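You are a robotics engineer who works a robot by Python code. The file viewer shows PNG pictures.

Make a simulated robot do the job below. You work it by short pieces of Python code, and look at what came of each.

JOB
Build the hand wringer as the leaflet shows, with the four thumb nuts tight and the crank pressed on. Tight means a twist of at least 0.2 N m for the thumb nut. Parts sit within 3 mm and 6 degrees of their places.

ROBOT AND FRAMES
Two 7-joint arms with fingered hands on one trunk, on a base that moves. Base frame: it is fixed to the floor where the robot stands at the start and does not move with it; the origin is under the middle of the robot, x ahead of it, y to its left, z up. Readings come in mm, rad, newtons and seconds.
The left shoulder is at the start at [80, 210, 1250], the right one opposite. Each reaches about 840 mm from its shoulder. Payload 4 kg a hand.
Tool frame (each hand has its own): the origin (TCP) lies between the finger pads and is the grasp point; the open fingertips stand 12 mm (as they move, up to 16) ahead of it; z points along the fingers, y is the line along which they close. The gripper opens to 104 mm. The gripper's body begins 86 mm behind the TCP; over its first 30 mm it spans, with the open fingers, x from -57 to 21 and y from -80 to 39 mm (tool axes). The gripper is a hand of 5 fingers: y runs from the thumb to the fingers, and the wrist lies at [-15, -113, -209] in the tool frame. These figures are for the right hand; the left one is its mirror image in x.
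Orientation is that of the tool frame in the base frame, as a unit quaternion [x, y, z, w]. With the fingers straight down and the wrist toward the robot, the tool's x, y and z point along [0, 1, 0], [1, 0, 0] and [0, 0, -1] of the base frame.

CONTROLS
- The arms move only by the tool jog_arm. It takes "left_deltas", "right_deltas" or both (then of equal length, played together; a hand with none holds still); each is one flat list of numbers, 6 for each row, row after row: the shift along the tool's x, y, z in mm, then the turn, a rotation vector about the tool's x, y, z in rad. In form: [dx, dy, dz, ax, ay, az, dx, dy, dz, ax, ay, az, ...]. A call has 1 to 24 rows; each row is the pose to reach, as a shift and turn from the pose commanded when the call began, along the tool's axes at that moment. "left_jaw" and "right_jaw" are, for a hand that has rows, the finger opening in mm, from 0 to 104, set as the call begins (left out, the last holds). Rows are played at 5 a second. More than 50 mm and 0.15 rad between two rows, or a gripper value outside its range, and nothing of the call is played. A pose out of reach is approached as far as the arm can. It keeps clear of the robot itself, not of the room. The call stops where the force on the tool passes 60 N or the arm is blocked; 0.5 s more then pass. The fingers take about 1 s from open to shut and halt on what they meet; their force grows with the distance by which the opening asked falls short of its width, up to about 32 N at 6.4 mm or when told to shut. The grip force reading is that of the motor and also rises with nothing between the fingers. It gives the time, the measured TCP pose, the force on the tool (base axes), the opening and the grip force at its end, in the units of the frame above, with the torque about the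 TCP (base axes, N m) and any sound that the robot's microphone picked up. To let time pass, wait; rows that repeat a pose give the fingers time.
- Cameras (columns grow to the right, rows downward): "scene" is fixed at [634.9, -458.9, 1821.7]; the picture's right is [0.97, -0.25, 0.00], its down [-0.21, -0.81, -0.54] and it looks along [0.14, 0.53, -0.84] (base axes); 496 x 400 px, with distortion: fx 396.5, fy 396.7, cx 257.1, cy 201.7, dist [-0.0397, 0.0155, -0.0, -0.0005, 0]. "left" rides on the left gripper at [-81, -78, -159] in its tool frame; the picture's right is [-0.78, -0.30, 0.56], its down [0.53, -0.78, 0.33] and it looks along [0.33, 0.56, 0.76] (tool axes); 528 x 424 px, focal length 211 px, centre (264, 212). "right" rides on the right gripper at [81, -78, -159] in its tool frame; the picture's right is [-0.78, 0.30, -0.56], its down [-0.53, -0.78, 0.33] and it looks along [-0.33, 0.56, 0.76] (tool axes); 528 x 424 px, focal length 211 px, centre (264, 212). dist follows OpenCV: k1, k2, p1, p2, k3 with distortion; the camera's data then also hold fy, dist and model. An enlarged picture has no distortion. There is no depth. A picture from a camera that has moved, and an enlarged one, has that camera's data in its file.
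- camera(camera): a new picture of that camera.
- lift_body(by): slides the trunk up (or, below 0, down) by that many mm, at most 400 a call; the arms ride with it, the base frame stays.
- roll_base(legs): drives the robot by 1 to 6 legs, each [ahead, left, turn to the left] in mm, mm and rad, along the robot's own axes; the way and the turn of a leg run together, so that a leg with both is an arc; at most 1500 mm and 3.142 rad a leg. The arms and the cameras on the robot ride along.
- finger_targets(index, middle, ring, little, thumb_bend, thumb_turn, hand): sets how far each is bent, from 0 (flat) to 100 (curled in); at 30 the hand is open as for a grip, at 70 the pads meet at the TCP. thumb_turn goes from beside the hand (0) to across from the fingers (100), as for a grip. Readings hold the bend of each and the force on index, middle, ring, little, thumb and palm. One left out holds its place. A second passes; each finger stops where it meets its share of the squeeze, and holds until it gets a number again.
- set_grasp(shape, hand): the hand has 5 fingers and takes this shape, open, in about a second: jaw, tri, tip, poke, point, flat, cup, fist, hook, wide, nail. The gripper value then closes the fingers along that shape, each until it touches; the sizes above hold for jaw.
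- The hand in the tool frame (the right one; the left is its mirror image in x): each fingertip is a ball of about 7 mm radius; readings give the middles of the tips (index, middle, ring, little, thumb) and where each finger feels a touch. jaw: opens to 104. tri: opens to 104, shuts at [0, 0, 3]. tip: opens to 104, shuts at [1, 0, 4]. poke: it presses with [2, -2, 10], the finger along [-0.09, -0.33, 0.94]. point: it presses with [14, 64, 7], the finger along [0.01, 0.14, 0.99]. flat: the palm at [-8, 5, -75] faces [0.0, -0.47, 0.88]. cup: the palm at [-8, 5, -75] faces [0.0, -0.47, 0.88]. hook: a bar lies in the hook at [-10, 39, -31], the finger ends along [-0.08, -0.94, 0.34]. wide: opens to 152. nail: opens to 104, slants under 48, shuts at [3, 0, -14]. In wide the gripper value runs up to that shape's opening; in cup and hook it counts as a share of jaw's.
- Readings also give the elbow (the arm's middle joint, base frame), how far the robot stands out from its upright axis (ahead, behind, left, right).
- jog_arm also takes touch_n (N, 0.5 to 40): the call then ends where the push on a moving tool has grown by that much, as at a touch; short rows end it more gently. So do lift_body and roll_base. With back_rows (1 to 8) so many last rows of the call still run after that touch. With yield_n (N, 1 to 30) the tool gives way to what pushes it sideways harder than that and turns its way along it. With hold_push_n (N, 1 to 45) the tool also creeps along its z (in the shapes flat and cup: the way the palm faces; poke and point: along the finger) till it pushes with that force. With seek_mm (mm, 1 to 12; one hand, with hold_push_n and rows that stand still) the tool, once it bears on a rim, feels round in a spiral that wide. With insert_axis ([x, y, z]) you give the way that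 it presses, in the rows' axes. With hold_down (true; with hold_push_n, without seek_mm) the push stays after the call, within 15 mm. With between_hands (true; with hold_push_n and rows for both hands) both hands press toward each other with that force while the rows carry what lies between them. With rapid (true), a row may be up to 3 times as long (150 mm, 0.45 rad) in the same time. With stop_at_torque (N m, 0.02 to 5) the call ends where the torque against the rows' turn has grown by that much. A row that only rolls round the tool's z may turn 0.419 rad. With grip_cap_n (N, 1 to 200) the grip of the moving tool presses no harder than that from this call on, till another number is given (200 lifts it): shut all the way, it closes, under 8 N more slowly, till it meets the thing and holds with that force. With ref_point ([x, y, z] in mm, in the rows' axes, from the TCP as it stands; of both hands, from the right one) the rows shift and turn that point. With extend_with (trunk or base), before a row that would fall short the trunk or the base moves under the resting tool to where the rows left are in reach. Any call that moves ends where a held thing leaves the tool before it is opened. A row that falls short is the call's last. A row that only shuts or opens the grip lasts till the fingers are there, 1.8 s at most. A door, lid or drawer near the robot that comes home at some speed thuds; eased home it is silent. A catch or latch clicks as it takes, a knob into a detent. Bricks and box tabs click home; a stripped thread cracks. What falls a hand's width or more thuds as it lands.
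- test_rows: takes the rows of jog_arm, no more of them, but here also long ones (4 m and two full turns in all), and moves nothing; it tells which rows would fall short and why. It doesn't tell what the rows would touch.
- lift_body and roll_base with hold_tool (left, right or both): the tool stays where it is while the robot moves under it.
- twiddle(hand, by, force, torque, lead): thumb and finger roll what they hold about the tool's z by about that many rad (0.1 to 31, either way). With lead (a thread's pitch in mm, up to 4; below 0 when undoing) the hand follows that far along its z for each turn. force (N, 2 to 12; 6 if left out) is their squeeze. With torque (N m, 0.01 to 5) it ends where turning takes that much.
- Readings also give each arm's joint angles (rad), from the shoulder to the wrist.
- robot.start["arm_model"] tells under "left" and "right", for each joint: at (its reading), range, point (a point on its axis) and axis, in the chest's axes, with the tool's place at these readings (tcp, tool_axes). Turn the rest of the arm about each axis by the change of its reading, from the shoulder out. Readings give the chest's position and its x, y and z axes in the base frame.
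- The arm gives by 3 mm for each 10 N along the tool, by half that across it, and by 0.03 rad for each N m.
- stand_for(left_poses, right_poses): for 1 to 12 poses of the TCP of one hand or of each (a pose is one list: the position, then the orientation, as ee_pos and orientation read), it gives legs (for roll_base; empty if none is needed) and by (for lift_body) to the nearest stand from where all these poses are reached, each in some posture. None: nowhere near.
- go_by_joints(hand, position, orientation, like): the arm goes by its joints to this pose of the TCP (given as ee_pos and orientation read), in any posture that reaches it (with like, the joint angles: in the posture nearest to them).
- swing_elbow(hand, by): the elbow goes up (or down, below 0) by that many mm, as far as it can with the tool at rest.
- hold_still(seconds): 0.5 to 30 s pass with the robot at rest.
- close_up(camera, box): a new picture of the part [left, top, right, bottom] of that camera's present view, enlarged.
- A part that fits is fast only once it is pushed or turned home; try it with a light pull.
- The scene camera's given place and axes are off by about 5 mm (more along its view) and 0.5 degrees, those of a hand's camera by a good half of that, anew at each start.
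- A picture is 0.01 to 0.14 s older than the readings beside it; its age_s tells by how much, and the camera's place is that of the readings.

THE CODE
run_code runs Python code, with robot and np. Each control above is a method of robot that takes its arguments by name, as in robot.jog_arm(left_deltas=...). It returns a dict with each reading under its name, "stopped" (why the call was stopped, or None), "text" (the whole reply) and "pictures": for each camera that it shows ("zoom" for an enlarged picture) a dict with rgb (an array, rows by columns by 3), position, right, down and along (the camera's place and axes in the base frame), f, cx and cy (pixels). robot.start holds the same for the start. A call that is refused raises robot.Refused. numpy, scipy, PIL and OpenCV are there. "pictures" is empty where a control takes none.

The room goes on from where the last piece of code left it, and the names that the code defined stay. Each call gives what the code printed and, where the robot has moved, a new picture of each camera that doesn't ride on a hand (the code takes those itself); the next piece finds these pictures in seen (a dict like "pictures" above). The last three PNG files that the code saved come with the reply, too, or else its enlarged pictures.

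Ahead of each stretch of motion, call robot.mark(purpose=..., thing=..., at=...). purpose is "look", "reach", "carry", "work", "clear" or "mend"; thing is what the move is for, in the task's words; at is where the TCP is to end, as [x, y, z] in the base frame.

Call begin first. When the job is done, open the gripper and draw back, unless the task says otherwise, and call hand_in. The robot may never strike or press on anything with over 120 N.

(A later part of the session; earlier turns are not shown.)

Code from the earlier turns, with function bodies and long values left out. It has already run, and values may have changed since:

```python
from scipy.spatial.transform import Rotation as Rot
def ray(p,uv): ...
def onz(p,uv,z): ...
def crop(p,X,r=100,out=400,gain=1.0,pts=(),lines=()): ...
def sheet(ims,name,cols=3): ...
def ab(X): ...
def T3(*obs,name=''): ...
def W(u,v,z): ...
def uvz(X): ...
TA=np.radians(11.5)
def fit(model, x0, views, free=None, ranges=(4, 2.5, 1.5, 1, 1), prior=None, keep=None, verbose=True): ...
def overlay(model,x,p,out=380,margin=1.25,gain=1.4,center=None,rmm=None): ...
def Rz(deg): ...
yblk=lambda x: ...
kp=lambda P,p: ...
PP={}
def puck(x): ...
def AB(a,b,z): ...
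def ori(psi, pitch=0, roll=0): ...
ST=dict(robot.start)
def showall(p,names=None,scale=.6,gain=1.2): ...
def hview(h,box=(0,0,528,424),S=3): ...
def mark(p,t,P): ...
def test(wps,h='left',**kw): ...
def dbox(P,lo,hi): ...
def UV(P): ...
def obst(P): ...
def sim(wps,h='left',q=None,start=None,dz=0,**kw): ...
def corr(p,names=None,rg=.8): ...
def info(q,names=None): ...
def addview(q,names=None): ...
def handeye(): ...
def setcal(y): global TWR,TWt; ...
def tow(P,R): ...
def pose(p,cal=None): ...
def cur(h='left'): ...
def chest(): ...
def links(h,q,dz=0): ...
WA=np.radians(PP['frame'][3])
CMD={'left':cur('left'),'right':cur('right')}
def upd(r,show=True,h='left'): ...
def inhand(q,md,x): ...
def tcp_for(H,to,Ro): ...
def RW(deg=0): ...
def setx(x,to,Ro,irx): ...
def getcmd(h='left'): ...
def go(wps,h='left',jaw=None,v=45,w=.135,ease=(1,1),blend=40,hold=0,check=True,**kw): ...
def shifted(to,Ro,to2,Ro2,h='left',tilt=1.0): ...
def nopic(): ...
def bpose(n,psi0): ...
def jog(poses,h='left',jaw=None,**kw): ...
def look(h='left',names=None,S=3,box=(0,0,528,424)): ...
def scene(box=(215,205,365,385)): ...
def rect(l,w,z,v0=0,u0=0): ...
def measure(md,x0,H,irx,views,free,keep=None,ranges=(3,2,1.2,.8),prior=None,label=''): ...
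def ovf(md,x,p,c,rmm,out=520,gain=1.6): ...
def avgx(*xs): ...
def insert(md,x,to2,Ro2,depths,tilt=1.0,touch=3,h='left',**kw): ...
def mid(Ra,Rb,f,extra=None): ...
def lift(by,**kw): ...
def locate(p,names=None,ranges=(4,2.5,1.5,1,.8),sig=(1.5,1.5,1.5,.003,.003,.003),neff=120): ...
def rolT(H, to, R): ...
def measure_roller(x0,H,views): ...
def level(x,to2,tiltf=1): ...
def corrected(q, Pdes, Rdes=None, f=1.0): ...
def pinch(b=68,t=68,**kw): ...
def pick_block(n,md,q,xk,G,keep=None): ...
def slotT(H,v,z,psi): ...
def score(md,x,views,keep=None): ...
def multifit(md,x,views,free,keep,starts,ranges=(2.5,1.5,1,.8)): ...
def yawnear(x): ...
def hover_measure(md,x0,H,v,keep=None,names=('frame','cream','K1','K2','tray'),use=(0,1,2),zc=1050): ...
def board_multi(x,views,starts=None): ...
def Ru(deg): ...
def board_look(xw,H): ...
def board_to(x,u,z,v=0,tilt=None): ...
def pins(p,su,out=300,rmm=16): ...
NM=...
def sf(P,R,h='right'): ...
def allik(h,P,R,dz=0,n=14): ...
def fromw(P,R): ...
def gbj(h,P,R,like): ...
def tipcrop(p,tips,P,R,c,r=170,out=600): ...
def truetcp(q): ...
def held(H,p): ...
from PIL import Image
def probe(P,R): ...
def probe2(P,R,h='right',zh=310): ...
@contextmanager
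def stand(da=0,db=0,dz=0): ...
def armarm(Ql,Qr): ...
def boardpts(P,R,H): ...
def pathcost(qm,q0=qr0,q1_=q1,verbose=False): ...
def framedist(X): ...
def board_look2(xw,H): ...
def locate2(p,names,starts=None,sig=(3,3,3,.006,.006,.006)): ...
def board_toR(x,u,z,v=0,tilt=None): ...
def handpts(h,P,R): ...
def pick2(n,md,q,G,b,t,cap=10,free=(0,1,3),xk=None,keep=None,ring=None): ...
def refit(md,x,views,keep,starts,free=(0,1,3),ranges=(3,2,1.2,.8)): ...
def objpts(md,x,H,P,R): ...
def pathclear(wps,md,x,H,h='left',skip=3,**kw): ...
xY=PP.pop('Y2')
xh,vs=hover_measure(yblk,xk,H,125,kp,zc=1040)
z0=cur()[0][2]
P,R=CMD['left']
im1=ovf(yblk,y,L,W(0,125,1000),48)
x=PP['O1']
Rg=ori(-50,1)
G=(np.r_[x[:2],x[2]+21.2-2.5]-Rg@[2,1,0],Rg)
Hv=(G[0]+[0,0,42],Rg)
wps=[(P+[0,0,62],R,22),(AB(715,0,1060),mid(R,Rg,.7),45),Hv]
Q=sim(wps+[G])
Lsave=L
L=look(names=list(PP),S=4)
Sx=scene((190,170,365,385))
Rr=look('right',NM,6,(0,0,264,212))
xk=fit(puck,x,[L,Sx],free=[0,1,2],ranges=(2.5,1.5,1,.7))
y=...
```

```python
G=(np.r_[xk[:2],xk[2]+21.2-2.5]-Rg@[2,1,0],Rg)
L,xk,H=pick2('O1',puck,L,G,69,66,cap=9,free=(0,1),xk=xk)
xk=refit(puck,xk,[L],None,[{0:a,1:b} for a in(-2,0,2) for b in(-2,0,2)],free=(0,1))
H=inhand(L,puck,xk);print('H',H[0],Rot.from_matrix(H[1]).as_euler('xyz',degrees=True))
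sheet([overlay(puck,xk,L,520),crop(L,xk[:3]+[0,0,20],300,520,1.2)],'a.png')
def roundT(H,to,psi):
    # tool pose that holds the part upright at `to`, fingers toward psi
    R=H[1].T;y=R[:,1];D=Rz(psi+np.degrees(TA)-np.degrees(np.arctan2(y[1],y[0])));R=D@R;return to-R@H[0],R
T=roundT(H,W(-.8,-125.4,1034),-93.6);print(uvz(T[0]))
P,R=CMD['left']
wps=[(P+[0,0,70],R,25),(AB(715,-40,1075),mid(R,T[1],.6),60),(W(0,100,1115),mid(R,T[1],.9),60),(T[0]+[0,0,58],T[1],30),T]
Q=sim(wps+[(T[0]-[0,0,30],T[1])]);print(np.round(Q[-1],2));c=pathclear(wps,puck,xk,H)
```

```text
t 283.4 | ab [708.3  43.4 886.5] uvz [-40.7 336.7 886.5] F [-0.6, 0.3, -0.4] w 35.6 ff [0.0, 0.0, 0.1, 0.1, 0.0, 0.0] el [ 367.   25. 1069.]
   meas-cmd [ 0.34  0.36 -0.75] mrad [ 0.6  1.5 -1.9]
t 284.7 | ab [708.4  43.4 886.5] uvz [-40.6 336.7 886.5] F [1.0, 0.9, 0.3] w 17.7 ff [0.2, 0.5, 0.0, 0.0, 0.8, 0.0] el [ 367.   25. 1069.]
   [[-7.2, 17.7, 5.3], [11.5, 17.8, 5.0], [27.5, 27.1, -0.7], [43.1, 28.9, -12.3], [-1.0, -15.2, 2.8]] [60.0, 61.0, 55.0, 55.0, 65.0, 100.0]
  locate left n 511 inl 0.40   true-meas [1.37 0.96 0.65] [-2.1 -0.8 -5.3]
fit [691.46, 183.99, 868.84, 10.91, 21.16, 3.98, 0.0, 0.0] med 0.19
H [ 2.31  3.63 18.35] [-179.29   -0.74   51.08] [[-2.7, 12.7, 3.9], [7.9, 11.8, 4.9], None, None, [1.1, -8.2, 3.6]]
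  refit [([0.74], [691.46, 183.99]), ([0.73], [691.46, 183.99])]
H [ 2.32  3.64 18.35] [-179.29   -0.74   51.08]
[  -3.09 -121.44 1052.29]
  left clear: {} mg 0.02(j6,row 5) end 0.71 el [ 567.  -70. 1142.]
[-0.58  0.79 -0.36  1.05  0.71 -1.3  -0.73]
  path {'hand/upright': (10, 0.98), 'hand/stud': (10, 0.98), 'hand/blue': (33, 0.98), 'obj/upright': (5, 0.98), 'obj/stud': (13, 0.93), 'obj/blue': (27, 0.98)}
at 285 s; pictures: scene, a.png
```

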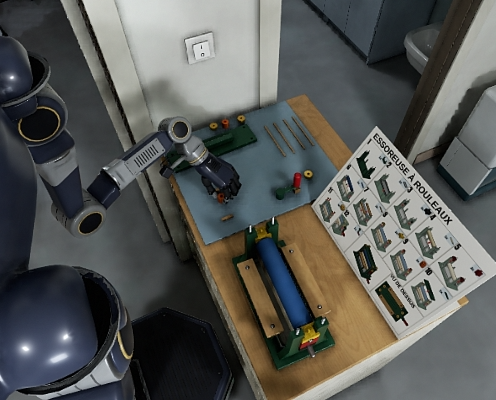

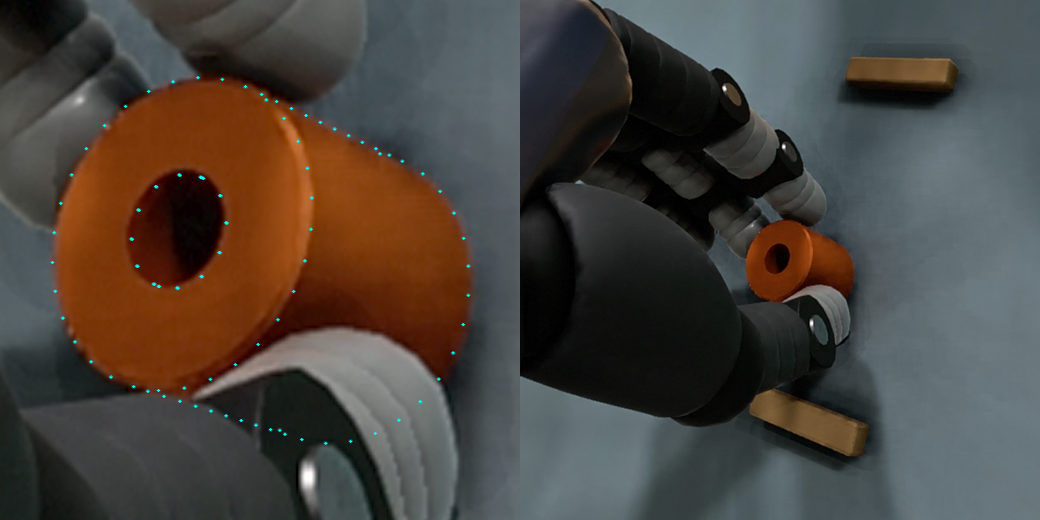

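```python
pinch(69,68)
L=look(names=[m for m in PP if m!='O1'],S=4)
xk=refit(puck,xk,[L],None,[{}],free=(0,1));H=inhand(L,puck,xk);print('H',H[0])
T=roundT(H,W(-.8,-125.4,1036),-93.6)
wps=[(P+[0,0,70],R,25),(AB(715,-40,1075),mid(R,T[1],.6),60),(W(0,100,1115),mid(R,T[1],.9),60),(T[0]+[0,0,58],T[1],30),T]
def puck_measure(x0,H,v,zc=1040,names=None,box=(215,205,365,385)):
    L=look(names=names or NM,S=4);Rr=look('right',names or NM,6,(0,0,264,212));Sx=scene(box);vs=[L,Rr,Sx]
    to,Ro=held(H,L);x=x0.copy();x[:3]=to;z=Ro[:,2];x[6]=-np.degrees(np.arcsin(z[1]));x[7]=np.degrees(np.arctan2(z[0],z[2]));print(' predicted',uvz(x[:3]),x[6:])
    x=refit(puck,x,vs,None,[{},{0:1.5},{0:-1.5},{1:1.5},{1:-1.5},{6:4},{6:-4},{7:4},{7:-4}],free=(0,1,2,6,7),ranges=(2.5,1.5,1,.8));print(' measured',uvz(x[:3]),'axis uv',np.degrees((RW().T@puck(x)[1][:,2])[:2]))
    sheet([ovf(puck,x,p,np.r_[x[:2],zc],36) for p in vs],'a.png');return x,vs
if min(ST['left_finger forces'][:2])>1 and pathclear(wps,puck,xk,H)>=4:
    mark('carry','orange spacer',T[0]-[0,0,30]);xO=PP.pop('O1')
    r=go(wps)
    xh,vs=puck_measure(xk,H,-125)
```

```text
t 285.6 | ab [707.7  42.8 887.3] uvz [-41.3 336.1 887.3] F [-1.3, 0.6, 2.5] w 14.0 ff [2.2, 3.9, 0.0, 0.0, 7.4, 0.1] el [ 367.   25. 1069.]
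   [[-7.6, 16.9, 6.1], [11.0, 17.6, 7.4], [27.5, 27.1, -0.7], [43.1, 28.9, -12.3], [-0.5, -11.0, 2.8]] [60.0, 60.0, 55.0, 55.0, 68.0, 100.0]
  locate left n 507 inl 0.42   true-meas [1.84 1.91 0.65] [-2.  -2.1 -7.8]
  refit [([0.56], [693.59, 184.17])]
H [ 3.67  5.4  19.19]
  path {'hand/upright': (12, 0.98), 'hand/stud': (7, 0.98), 'hand/blue': (36, 0.98), 'obj/upright': (7, 0.98), 'obj/stud': (13, 0.93), 'obj/blue': (29, 0.98)}
  left clear: {} mg 0.01(j6,row 6) end 0.61 el [ 567.  -80. 1147.]
t 289.4 | ab [ 714.4 -413.5 1055.2] uvz [  -5.8 -118.9 1055.2] F [0.0, -0.6, 0.8] w 13.7 ff [2.2, 4.4, 0.0, 0.0, 6.4, 0.1] el [ 563.  -79. 1147.]
   meas-cmd [-1.47  0.51  0.09] mrad [ 0.3  0.6 -2.6]
  locate left n 805 inl 0.53   true-meas [ 1.5  -0.2  -1.12] [ 6.4 -5.1  0.5]
  locate right n 1644 inl 0.51   true-meas [ 1.5  -0.03  0.13] [ 3.7 -5.7  1.2]
 predicted [  -0.63 -124.99 1034.96] [ 0.39 -0.26]
  refit [([0.67, 0.47, 0.23], [786.94, -265.49, 1036.61, 6.29, 2.9]), ([0.67, 0.47, 0.23], [786.93, -265.48, 1036.59, 6.4, 3.03])]
 measured [  -1.85 -122.2  1036.61] axis uv [ 1.99 -6.62]
at 289 s; pictures: scene, a.png
```

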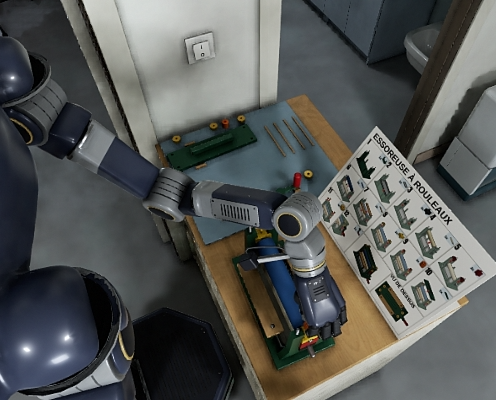

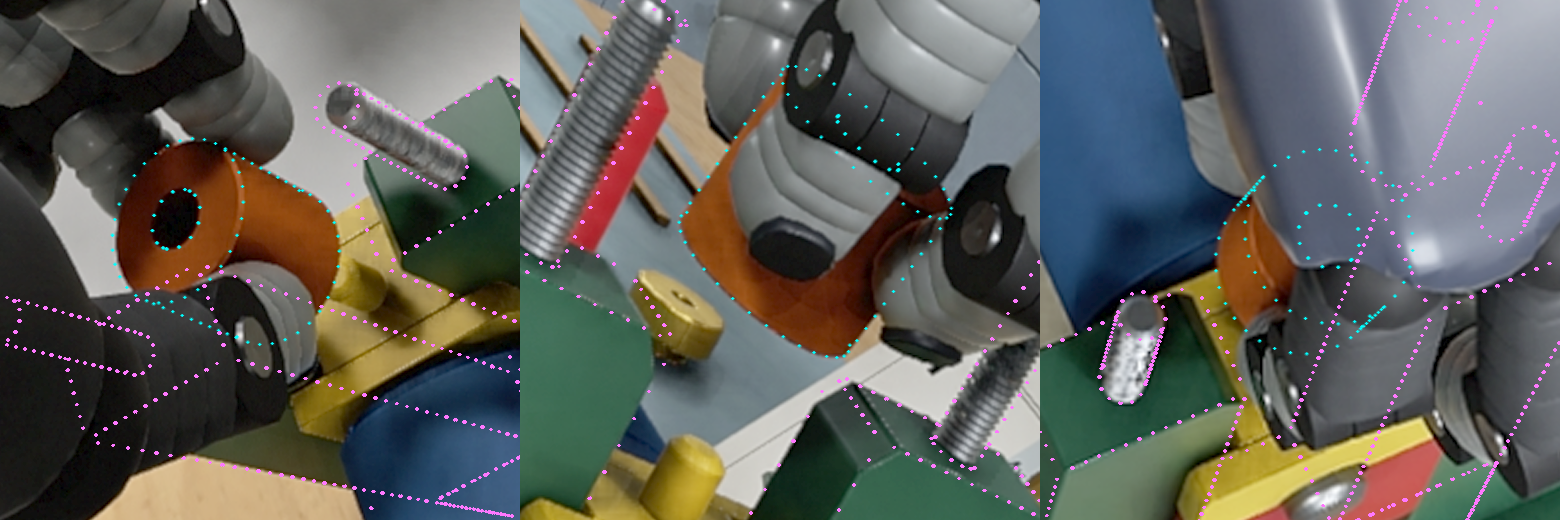

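```python
L=vs[0];Pt,Rt=truetcp(L);_,Ro,to=puck(xh)
def upright(to,Ro,to2,dyaw=0,h='left',f=1.0):
    D=Rz(dyaw)@Rot.from_rotvec(f*np.cross(Ro[:,2],[0,0,1.])).as_matrix();P,R=CMD[h];return (to2+D@(P-to),D@R),D
tips=np.array(ST['left_fingertips'])@Rt.T+Pt
for dy in (-10,-5,0,5,10):
    T,D=upright(to,Ro,W(-.8,-125.4,1007),dy)
    X=(tips-to)@D.T+W(-.8,-125.4,1007);U=UV(X);Ua=np.abs(U)
    print(dy,np.round(U[[0,1,2,4]],1).tolist(),np.round(dbox(Ua,(13.6,117.3,0),(41,132.7,1029)),1))
nopic()
```

```text
-10 [[-13.4, -136.1, 1019.7], [5.6, -141.0, 1019.8], [19.2, -151.2, 1029.1], [-1.5, -109.6, 1019.7]] [ 3.4 11.5 18.5 24.8 14.3]
-5 [[-12.4, -137.1, 1019.7], [7.0, -140.4, 1019.8], [21.4, -149.4, 1029.1], [-2.9, -109.8, 1019.7]] [ 4.6 10.2 16.7 22.1 13.1]
0 [[-11.4, -138.1, 1019.7], [8.3, -139.7, 1019.8], [23.4, -147.3, 1029.1], [-4.3, -110.0, 1019.7]] [ 5.8  8.8 14.6 19.5 11.9]
5 [[-10.2, -139.0, 1019.7], [9.5, -138.8, 1019.8], [25.2, -145.1, 1029.1], [-5.6, -110.4, 1019.7]] [ 7.1  7.4 12.4 16.9 10.6]
10 [[-9.0, -139.7, 1019.7], [10.6, -137.9, 1019.8], [26.8, -142.8, 1029.1], [-6.9, -110.8, 1019.7]] [ 8.4  6.  10.1 14.7  9.3]
at 289 s; pictures: x.png
```

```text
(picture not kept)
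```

```python
T,D=upright(to,Ro,W(-.8,-125.4,1020.5),5)
r=go([(T[0]+[0,0,13],T[1],4),T],v=6,w=.05,check=False,touch_n=2.5)
Hn=inhand(L,puck,xh)
xh,vs=puck_measure(xh,Hn,-125,1022)
```

```text
t 291.3 | ab [ 716.1 -415.  1039.8] uvz [  -4.1 -120.3 1039.8] F [-0.2, 0.0, -0.6] w 13.7 ff [2.5, 4.4, 0.0, 0.1, 6.3, 0.1] el [ 540.  -58. 1125.]
   meas-cmd [0.21 0.81 1.32] mrad [ 1.   0.8 -2.6]
  locate left n 723 inl 0.56   true-meas [ 0.47  0.24 -0.95] [-0.1 -7.2  1.3]
  locate right n 1631 inl 0.51   true-meas [ 1.52 -0.27  0.2 ] [ 3.2 -6.   1.3]
 predicted [  -0.06 -124.76 1021.95] [-0.35 -0.12]
  refit [([0.7, 0.52, 0.28], [789.55, -268.16, 1020.75, 0.57, 0.91]), ([0.7, 0.52, 0.28], [789.54, -268.15, 1020.74, 0.61, 0.92])]
 measured [   0.36 -125.2  1020.75] axis uv [ 0.83 -0.69]
at 291 s; pictures: scene, a.png
```

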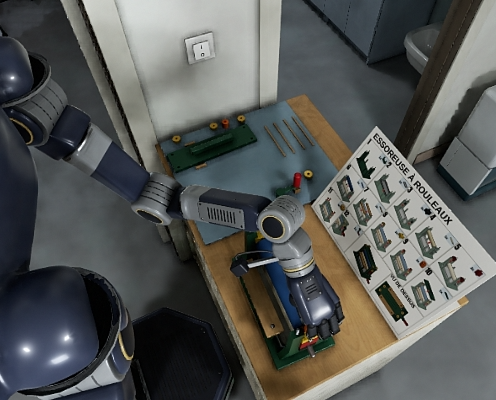

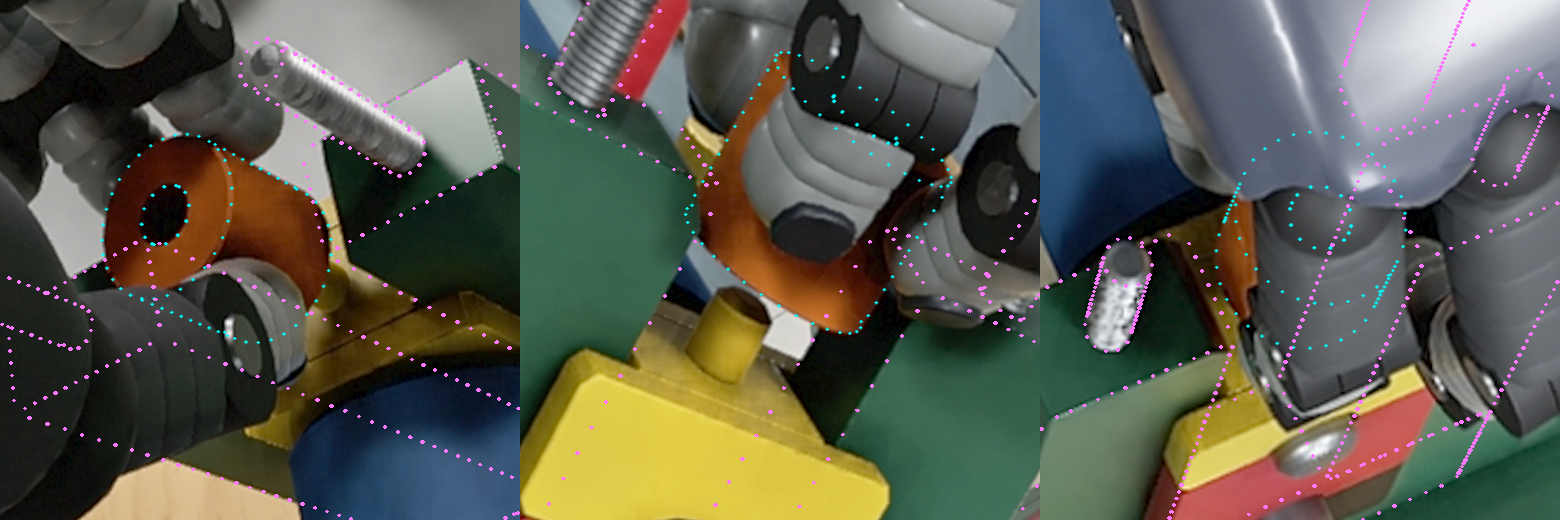

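```python
_,Ro,to=puck(xh);Hn=inhand(vs[0],puck,xh)
T,D=upright(to,Ro,W(-.8,-125.4,to[2]),0,f=.5)
r=jog([(T[0]-[0,0,d],T[1]) for d in (1,3,5.5,8,10.5,12.5,14)],touch_n=3)
xh,vs=puck_measure(xh,Hn,-125,1015)
```

```text
t 293.1 | ab [ 714.  -416.4 1025.2] uvz [  -6.1 -121.8 1025.2] F [-0.2, -0.4, 0.1] w 13.7 ff [2.8, 4.6, 0.0, 0.0, 6.5, 0.1] el [ 534.  -53. 1120.]
  locate left n 658 inl 0.54   true-meas [ 0.39  1.43 -0.61] [-4.  -6.1  0.8]
  locate right n 1604 inl 0.49   true-meas [ 1.58 -0.2   0.04] [ 3.4 -5.6  1.4]
 predicted [  -1.46 -125.63 1006.54] [0.29 0.51]
  refit [([0.57, 0.34, 0.21], [788.07, -269.06, 1006.6, 0.12, -0.08]), ([0.56, 0.35, 0.2], [787.96, -269.3, 1006.58, -0.55, 0.24])]
 measured [  -1.23 -125.89 1006.6 ] axis uv [-0.1  -0.11]
at 293 s; pictures: scene, a.png
```

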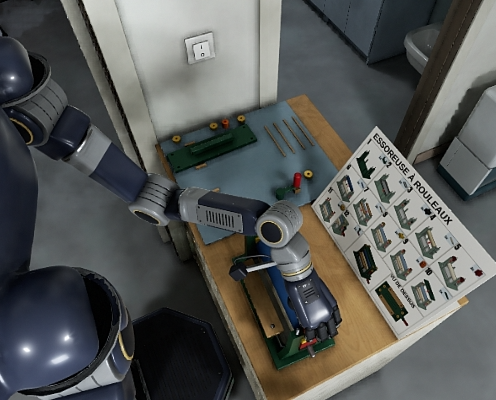

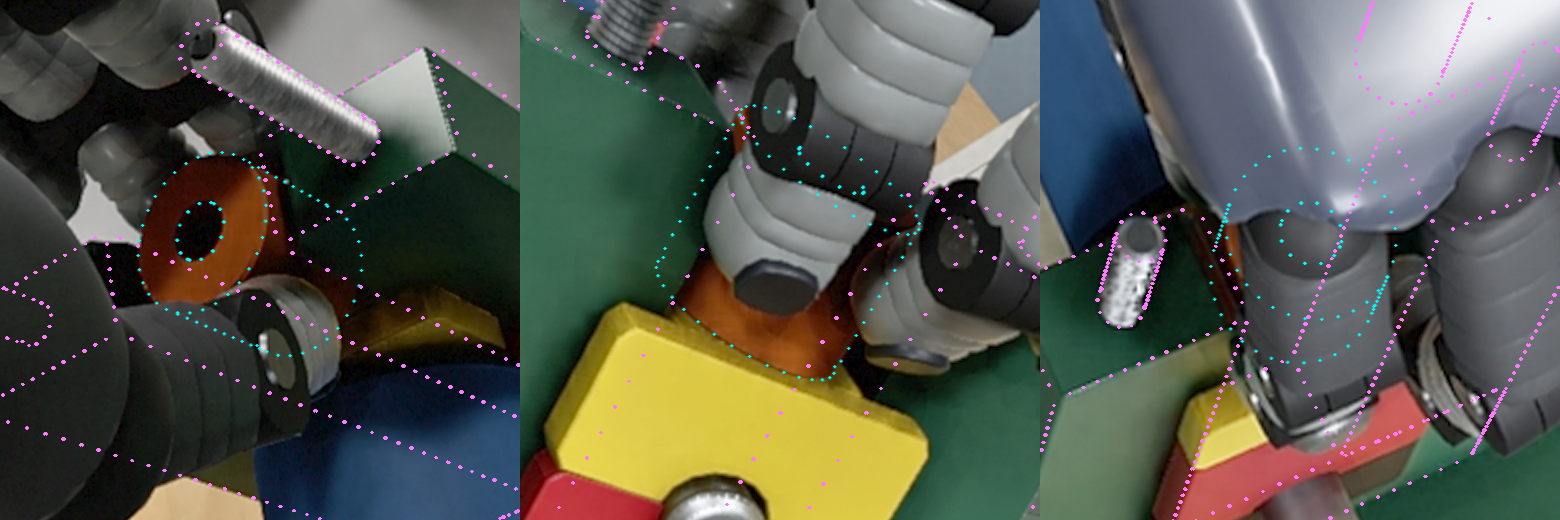

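```python
P,R=CMD['left'];PP['O1']=xh.copy();PP['O1'][6:]=0;NM.append('O1')
mark('clear','orange spacer',P+[0,0,80])
r=jog([(P,R),(P,R),(P+[0,0,3],R),(P+[0,0,14],R)],jaw=36)
x=PP['O2'];Rg=ori(92,12)
Pm=AB(760,-60,1105);Rm=ori(-20,8)
wps=[(P+[0,0,85],R,30),(Pm,Rm)]
print(pathclear(wps,None,None,None))
mark('reach','orange spacer',np.r_[x[:2],888])
r=go(wps,ease=(0,1))
r=upd(robot.set_grasp(shape='tip',hand='left'));print(ST['left_fingertips'],ST['left_bend'],ST['left_shape'])
CMD['left']=getcmd('left')
v=hview('left',(0,106,396,424),3);Image.fromarray(v['rgb']).save('a.png')
G=(np.r_[x[:2],888],Rg)
wps=[(AB(830,150,1020),ori(60,12),60),(G[0]+AB(0,-25,50),Rg)]
Q=sim(wps+[G]);print(np.round(Q[-1],2));test(wps+[G]);
```

```text
t 295.3 | ab [ 713.7 -414.9 1038.1] uvz [  -6.4 -120.3 1038.1] F [-0.3, -0.3, -0.1] w 34.0 ff [0.0, 0.0, 0.1, 0.0, 0.0, 0.0] el [ 539.  -58. 1124.]
  path {'hand/upright': (10, 0.0), 'hand/stud': (7, 0.0), 'hand/blue': (20, 0.0)}
7
  left clear: {} mg 0.40(j4,row 11) end 0.40 el [ 439.   27. 1068.]
t 298.6 | ab [ 761.1  -60.3 1104.1] uvz [  18.5  236.5 1104.1] F [0.6, -0.1, 0.1] w 34.0 ff [0.0, 0.0, 0.0, 0.1, 0.0, 0.1] el [ 433.   30. 1072.]
   meas-cmd [ 1.13 -0.08 -0.87] mrad [-2.4 -1.8 -1.7]
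t 299.5 | ab [ 761.1  -61.2 1105.1] uvz [  18.6  235.6 1105.1] F [-0.1, -0.7, 0.2] w 97.9 ff [0.0, 0.0, 0.1, 0.0, 0.1, 0.1] el [ 433.   27. 1072.]
[[0.7, 58.4, 2.0], [8.9, -4.1, -42.4], [25.6, -7.1, -51.8], [37.3, -9.2, -56.5], [0.3, -58.8, 1.5]] [30.0, 90.0, 92.0, 93.0, 34.0, 97.0] tip
  left clear: {} mg 0.41(j4,row 0) end 0.75 el [ 548.   54. 1108.]
[ 0.17  0.6   0.23  0.78 -1.   -1.22  1.53]
19 rows: every row is in reach
at 302 s; pictures: scene, a.png
```

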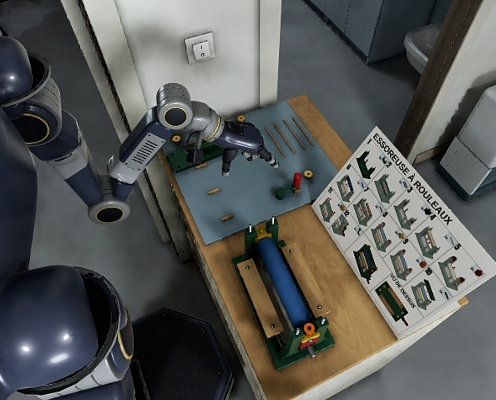

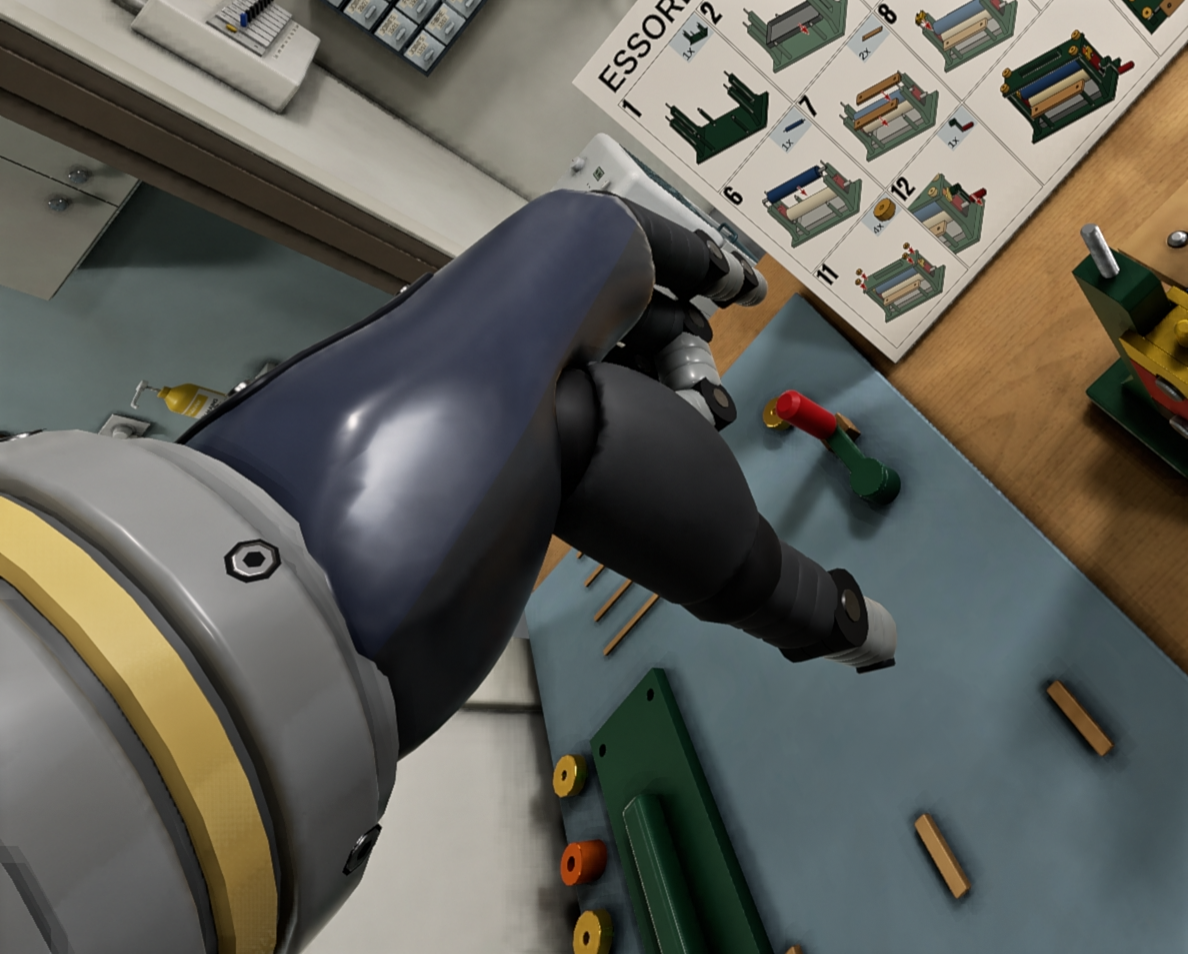

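```python
r=go(wps,jaw=32)
print(ST['left_fingertips'],ST['left_bend'],ST['left_joint angles'])
L=look(names=['plate','N1','N2','N3','O2'],S=4);Sx=scene((150,90,280,190))
xk=fit(puck,x,[L,Sx],free=[0,1,2],ranges=(2.5,1.5,1,.7));print(ab(xk[:3]))
Image.fromarray(showall(L,['plate','N1','N2','N3','O2'],.7,1.4)).save('a.png');Image.fromarray(Sx['rgb']).save('b.png')
```

```text
left clear: {} mg 0.40(j4,row 0) end 0.63 el [ 542.   42. 1103.]
t 307.8 | ab [840.1 282.2 939.5] uvz [ 75.8 583.3 939.5] F [-0.4, -0.9, -0.2] w 31.4 ff [0.1, 0.0, 0.1, 0.0, 0.0, 0.0] el [ 537.   44. 1104.]
   meas-cmd [ 1.16 -0.87  1.47] mrad [-4.2  0.9 -0.5]
[[-0.2, 22.7, 4.0], [9.1, -4.2, -46.7], [23.9, -6.8, -54.7], [37.0, -7.5, -62.0], [0.6, -23.7, 3.0]] [57.0, 93.0, 95.0, 96.0, 58.0, 100.0] [0.094, 0.576, 0.222, 0.99, -0.958, -1.379, 1.421]
  locate left n 764 inl 0.57   true-meas [ 0.58  0.01 -0.94] [-2.  -3.4 -0.1]
fit [760.7, 469.47, 868.78, 10.91, 21.16, 3.98, 0.0, 0.0] med 0.14
[839.03 308.38 868.78]
at 308 s; pictures: scene, a.png, b.png
```

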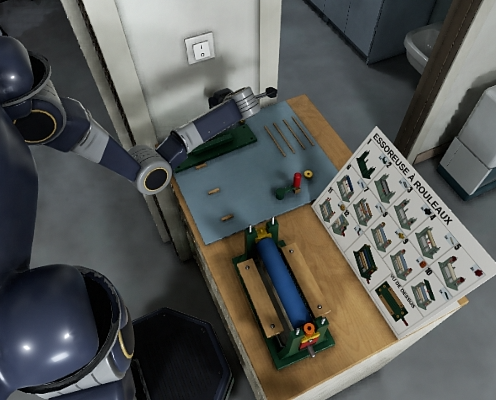

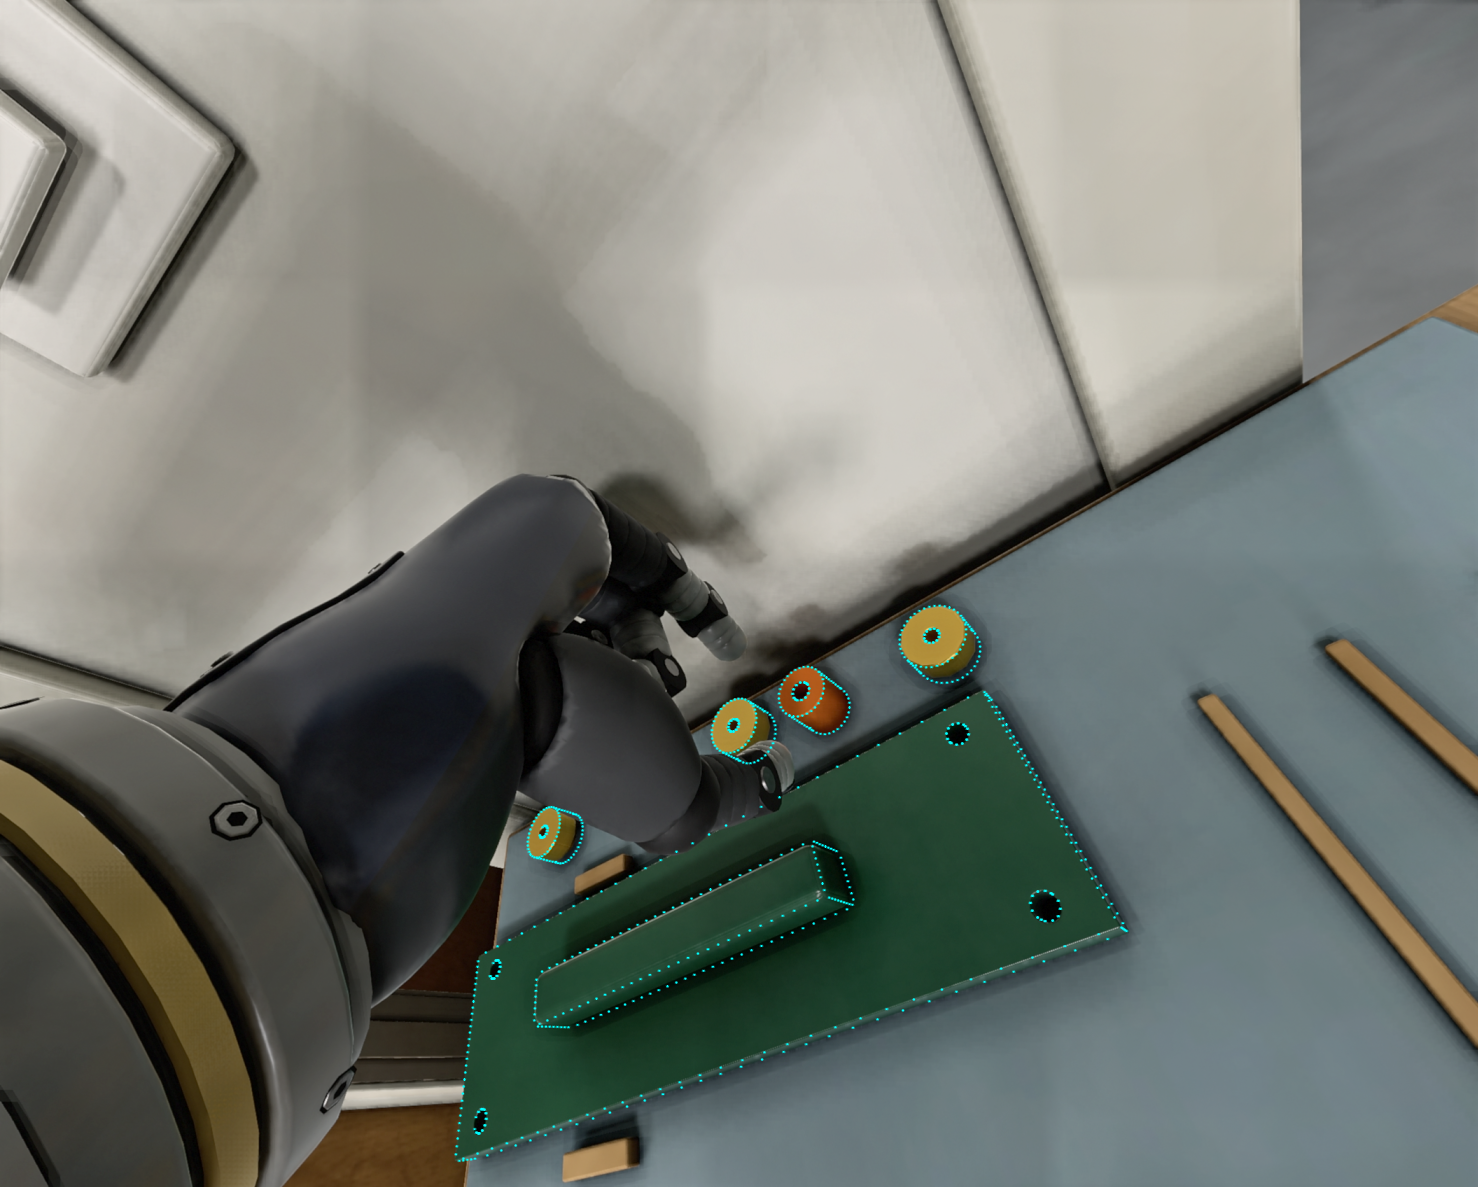

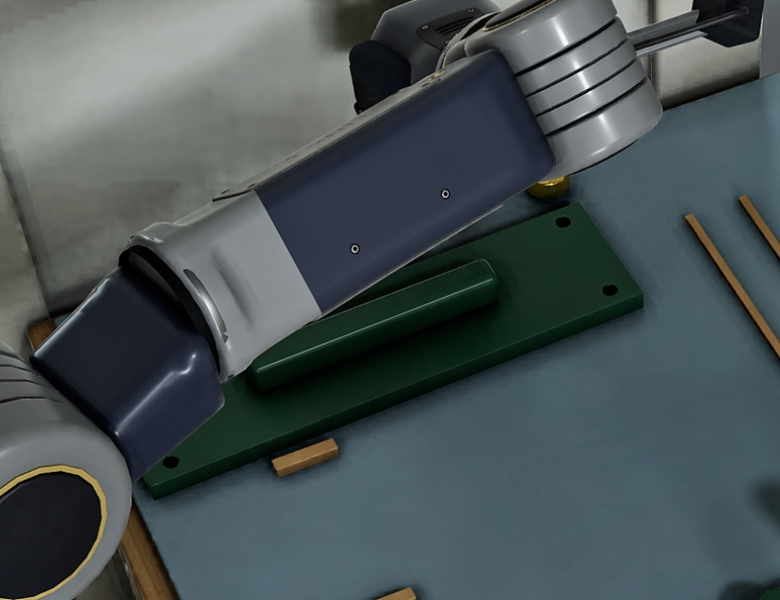

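```python
Pt,Rt=truetcp(L)
def ontool(p,uv,xv):
    C,d=ray(p,np.array(uv,float));c=Rt.T@(C-Pt);d=Rt.T@d;return c+d*(xv-c[0])/d[0]
for nm,uv,xs in (('tip',(722,637),(0,)),('DIP',(720,603),(-8,-10)),('PIP',(675,553),(-11,-14)),('PIPouter',(668,535),(-5,-10)),('MCPtop',(570,478),(-15,-22)),('thumbIP',(768,780),(-9,))):
    print(nm,[np.round(ontool(L,np.array(uv)/.7,xv),1) for xv in xs])
S2=scene((170,0,300,130));Image.fromarray(S2['rgb']).save('b.png')
ims=[crop(L,PP[n][:3]+[0,0,8],70,450,1.3) for n in('N3','N2','N1')]
Rr=hview('right',(0,0,264,212),6)
ims+=[crop(Rr,PP['N4'][:3]+[0,0,8],50,450,1.3),crop(Sx,PP['N3'][:3]+[0,0,8],50,450,1.3)]
sheet(ims,'a.png')
```

```text
tip [array([-0. , 24.9,  0.4])]
DIP [array([-8. , 31.1, -8.3]), array([-10. ,  28.1, -12.4])]
PIP [array([-11. ,  39.2, -32.8]), array([-14. ,  34.1, -38.2])]
PIPouter [array([ -5. ,  57.5, -22.9]), array([-10. ,  48.5, -31.8])]
MCPtop [array([-15. ,  37.4, -79.5]), array([-22. ,  25.1, -87.9])]
thumbIP [array([ -9., -34., -19.])]
at 308 s; pictures: b.png, a.png
```

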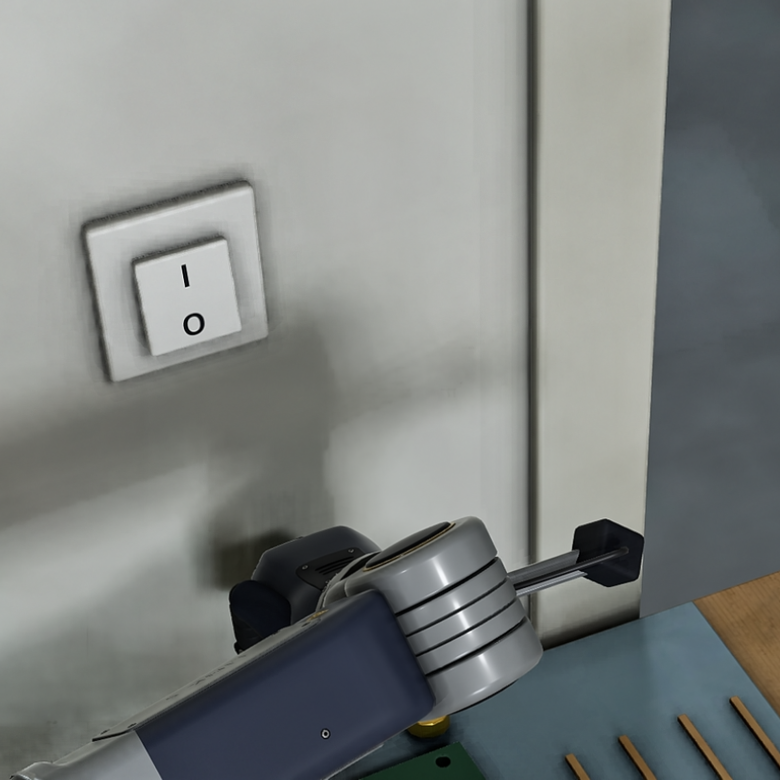

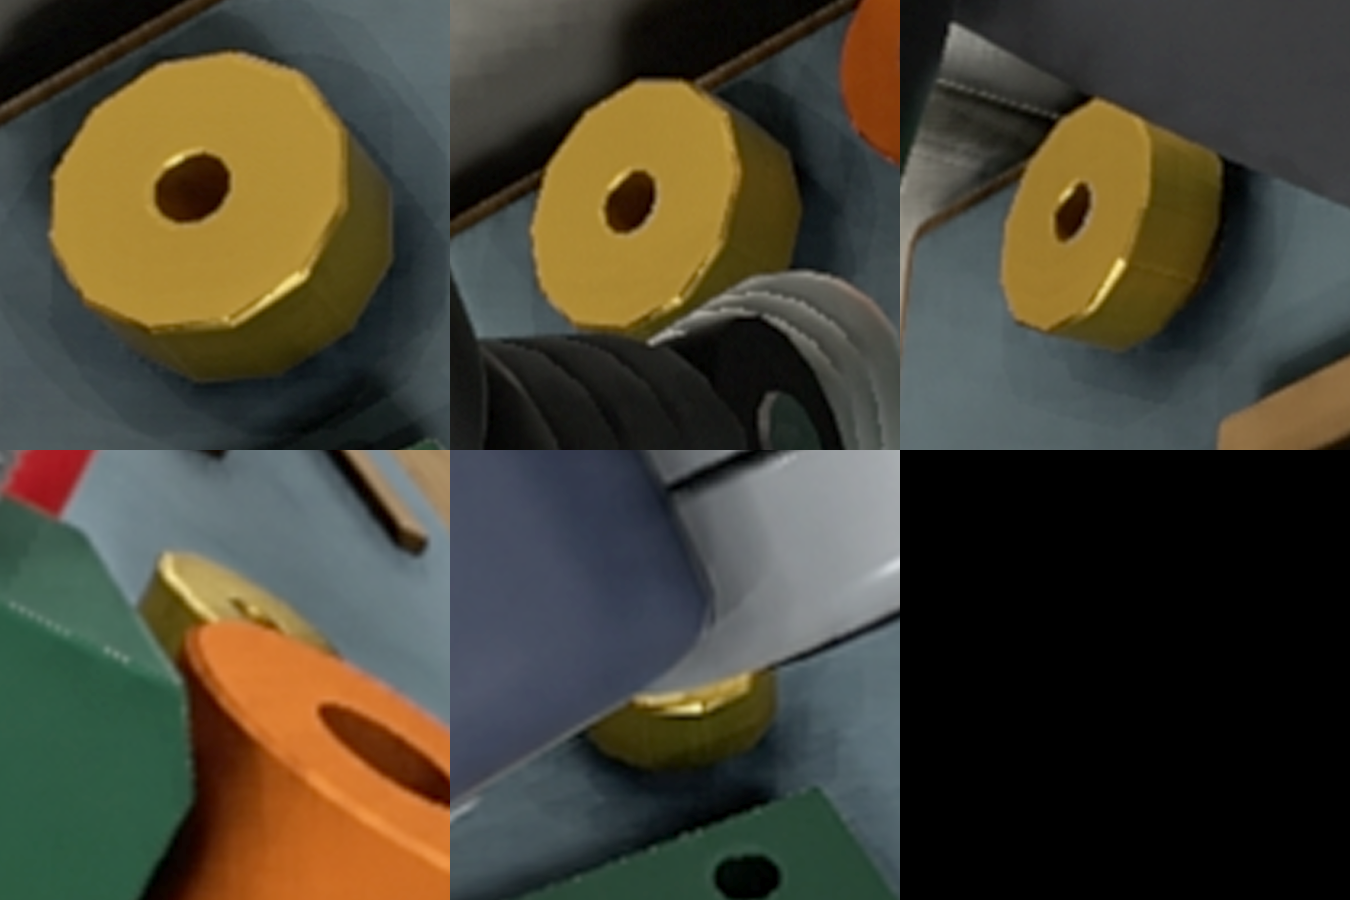

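```python
T3((L,np.array([229,150])/.7),(S2,np.array([266,335.])),name='plate BR front')
T3((L,np.array([88,372])/.7),(S2,np.array([111,380.])),name='plate BL front')
def lineplane(p,a_,b_):
    C,d1=ray(p,np.array(a_,float));_,d2=ray(p,np.array(b_,float));n=np.cross(d1,d2);return n/np.linalg.norm(n),C
for nm,(a1,b1),(a2,b2) in (('trim left',((937,0),(1112,486)),((532,20),(535,480))),('trim right',((1299,10),(1303,380)),((670,10),(645,520)))):
    n1,C1=lineplane(L,np.array(a1)/.7,np.array(b1)/.7);n2,C2=lineplane(S2,a2,b2)
    for z in (900,1050): print(nm,ab(np.linalg.solve(np.array([n1,n2,[0,0,1]]),[n1@C1,n2@C2,z])))
for uv in((1112,492),(860,620),(700,718)): print('table edge',ab(onz(L,np.array(uv)/.7,864.5)))
nopic()
```

```text
plate BR front [ 754.32  511.61 1111.06] ab [ 841.18  350.95 1111.06] res [3.54 0.95]
plate BL front [ 677.8   496.47 1111.79] ab [ 763.17  351.38 1111.79] res [4.81 1.73]
trim left [979.77 341.28 900.  ]
trim left [ 978.32  341.24 1050.  ]
trim right [1049.51  344.84  900.  ]
trim right [1051.59  349.44 1050.  ]
table edge [978.17 337.25 864.5 ]
table edge [866.25 345.06 864.5 ]
table edge [767.69 342.15 864.5 ]
at 308 s; pictures: x.png
```

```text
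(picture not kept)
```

```python
Rg=ori(91,9);G=(np.r_[xk[:2],886.5]-Rg@[0,-1.2,0]*[1,1,0],Rg)
Pg=corrected(L,G[0],f=.7)
r=go([(Pg+[0,0,24],Rg,12),(Pg,Rg)],v=12,check=False,touch_n=3,grip_cap_n=7)
L=look(names=['plate','N1','N2','N3','O2'],S=4)
xk=fit(puck,xk,[L],free=[0,1],ranges=(2.5,1.5,1,.7));H=inhand(L,puck,xk);print(H[0],ab(truetcp(L)[0]))
sheet([overlay(puck,xk,L,520),crop(L,xk[:3]+[0,0,20],330,700,1.2)],'a.png')
```

```text
t 310.7 | ab [838.9 310.7 886.9] uvz [ 72.8 611.7 886.9] F [0.7, 0.3, -0.9] w 31.4 ff [0.1, 0.1, 0.1, 0.1, 0.1, 0.0] el [ 544.   57. 1111.]
   meas-cmd [0.88 0.45 0.78] mrad [ 1.9 -2.6 -4.1]
  locate left n 540 inl 0.54   true-meas [ 0.54  0.   -0.94] [-3.3 -0.7  1.6]
fit [760.61, 469.52, 868.78, 10.91, 21.16, 3.98, 0.0, 0.0] med 0.14
[ 0.55 -4.73 16.66] [839.41 310.56 885.97]
at 311 s; pictures: scene, a.png
```

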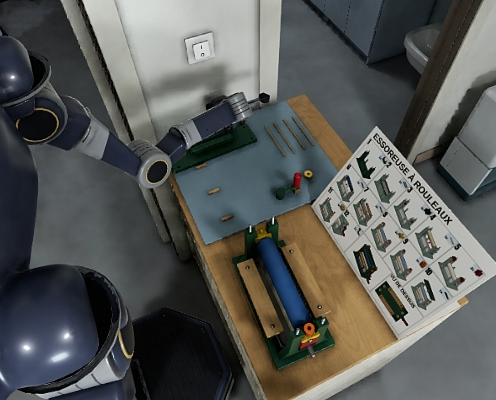

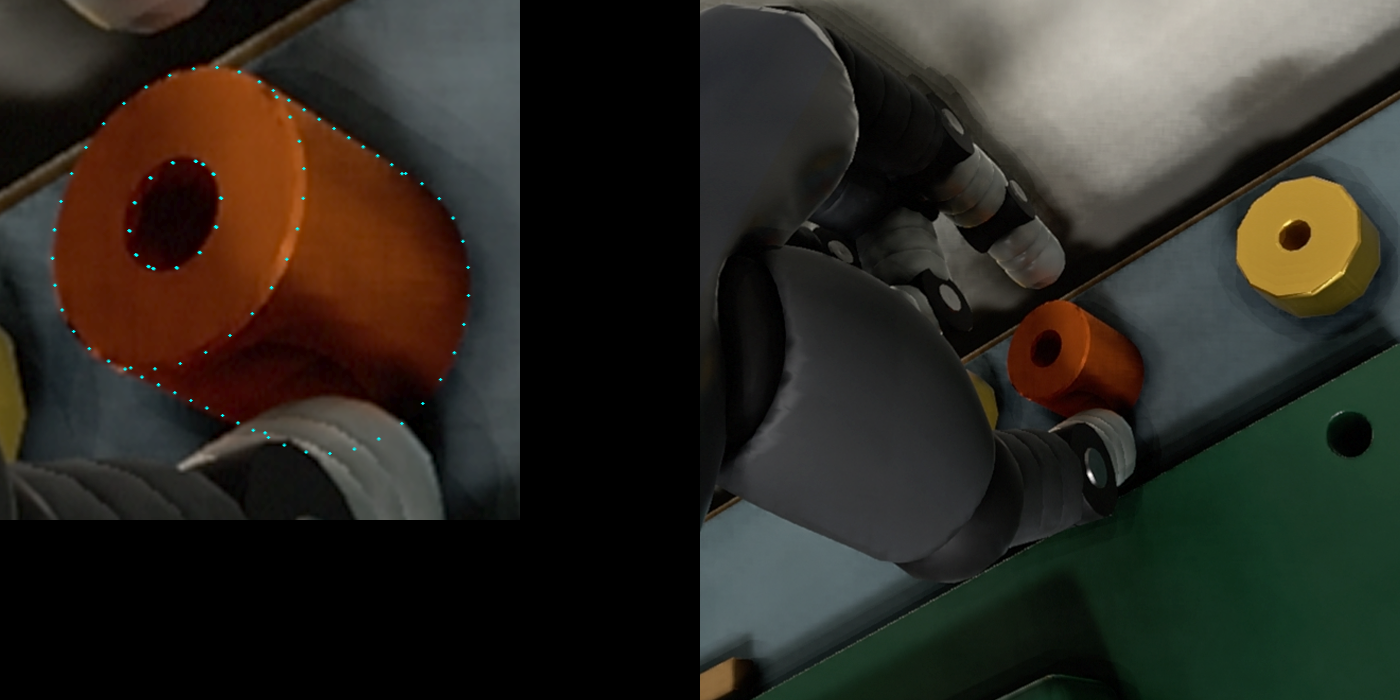

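```python
P,R=CMD['left']
r=jog([(P,R)],jaw=0,grip_cap_n=6)
print(ST['left_fingertips'],ST['left_touch'],ST['left_bend'])
L=look(names=['plate','N1','N2','N3'],S=4)
xk=refit(puck,xk,[L],None,[{},{0:1,1:1},{0:-1,1:2}],free=(0,1));H=inhand(L,puck,xk);print(H[0])
Pt,Rt=truetcp(L)
im=crop(L,Pt+Rt@[5,0,-25],260,900,1.6,pts=[Pt+Rt@np.array(t) for t in ST['left_fingertips']],lines=[[Pt+Rt@[xx,y_,z_] for y_,z_ in((-15,-30),(15,-30))] for xx in(9,)]+[[Pt+Rt@[25,y_,z_] for y_,z_ in((-15,-35),(15,-35))]])
sheet([overlay(puck,xk,L,520),im],'a.png')
```

```text
t 312.0 | ab [839.1 310.3 886.7] uvz [ 73.1 611.3 886.7] F [0.3, -0.8, -0.1] w 15.7 ff [5.3, 0.0, 0.0, 0.0, 5.7, 0.0] el [ 543.   58. 1112.]
[[-0.4, 13.9, 4.6], [8.2, -2.7, -52.1], [25.4, -7.5, -59.4], [36.5, -7.7, -66.1], [-0.2, -17.8, 3.4]] [[0.8, 9.9, 4.2], None, None, None, [1.6, -12.9, 3.7]] [64.0, 96.0, 98.0, 99.0, 63.0, 100.0]
  locate left n 422 inl 0.50   true-meas [ 0.56 -0.03 -0.93] [-6.  -2.7  1. ]
  refit [([0.65], [759.56, 470.82]), ([0.65], [759.56, 470.82])]
[ 1.56 -2.77 16.76]
at 312 s; pictures: scene, a.png
```

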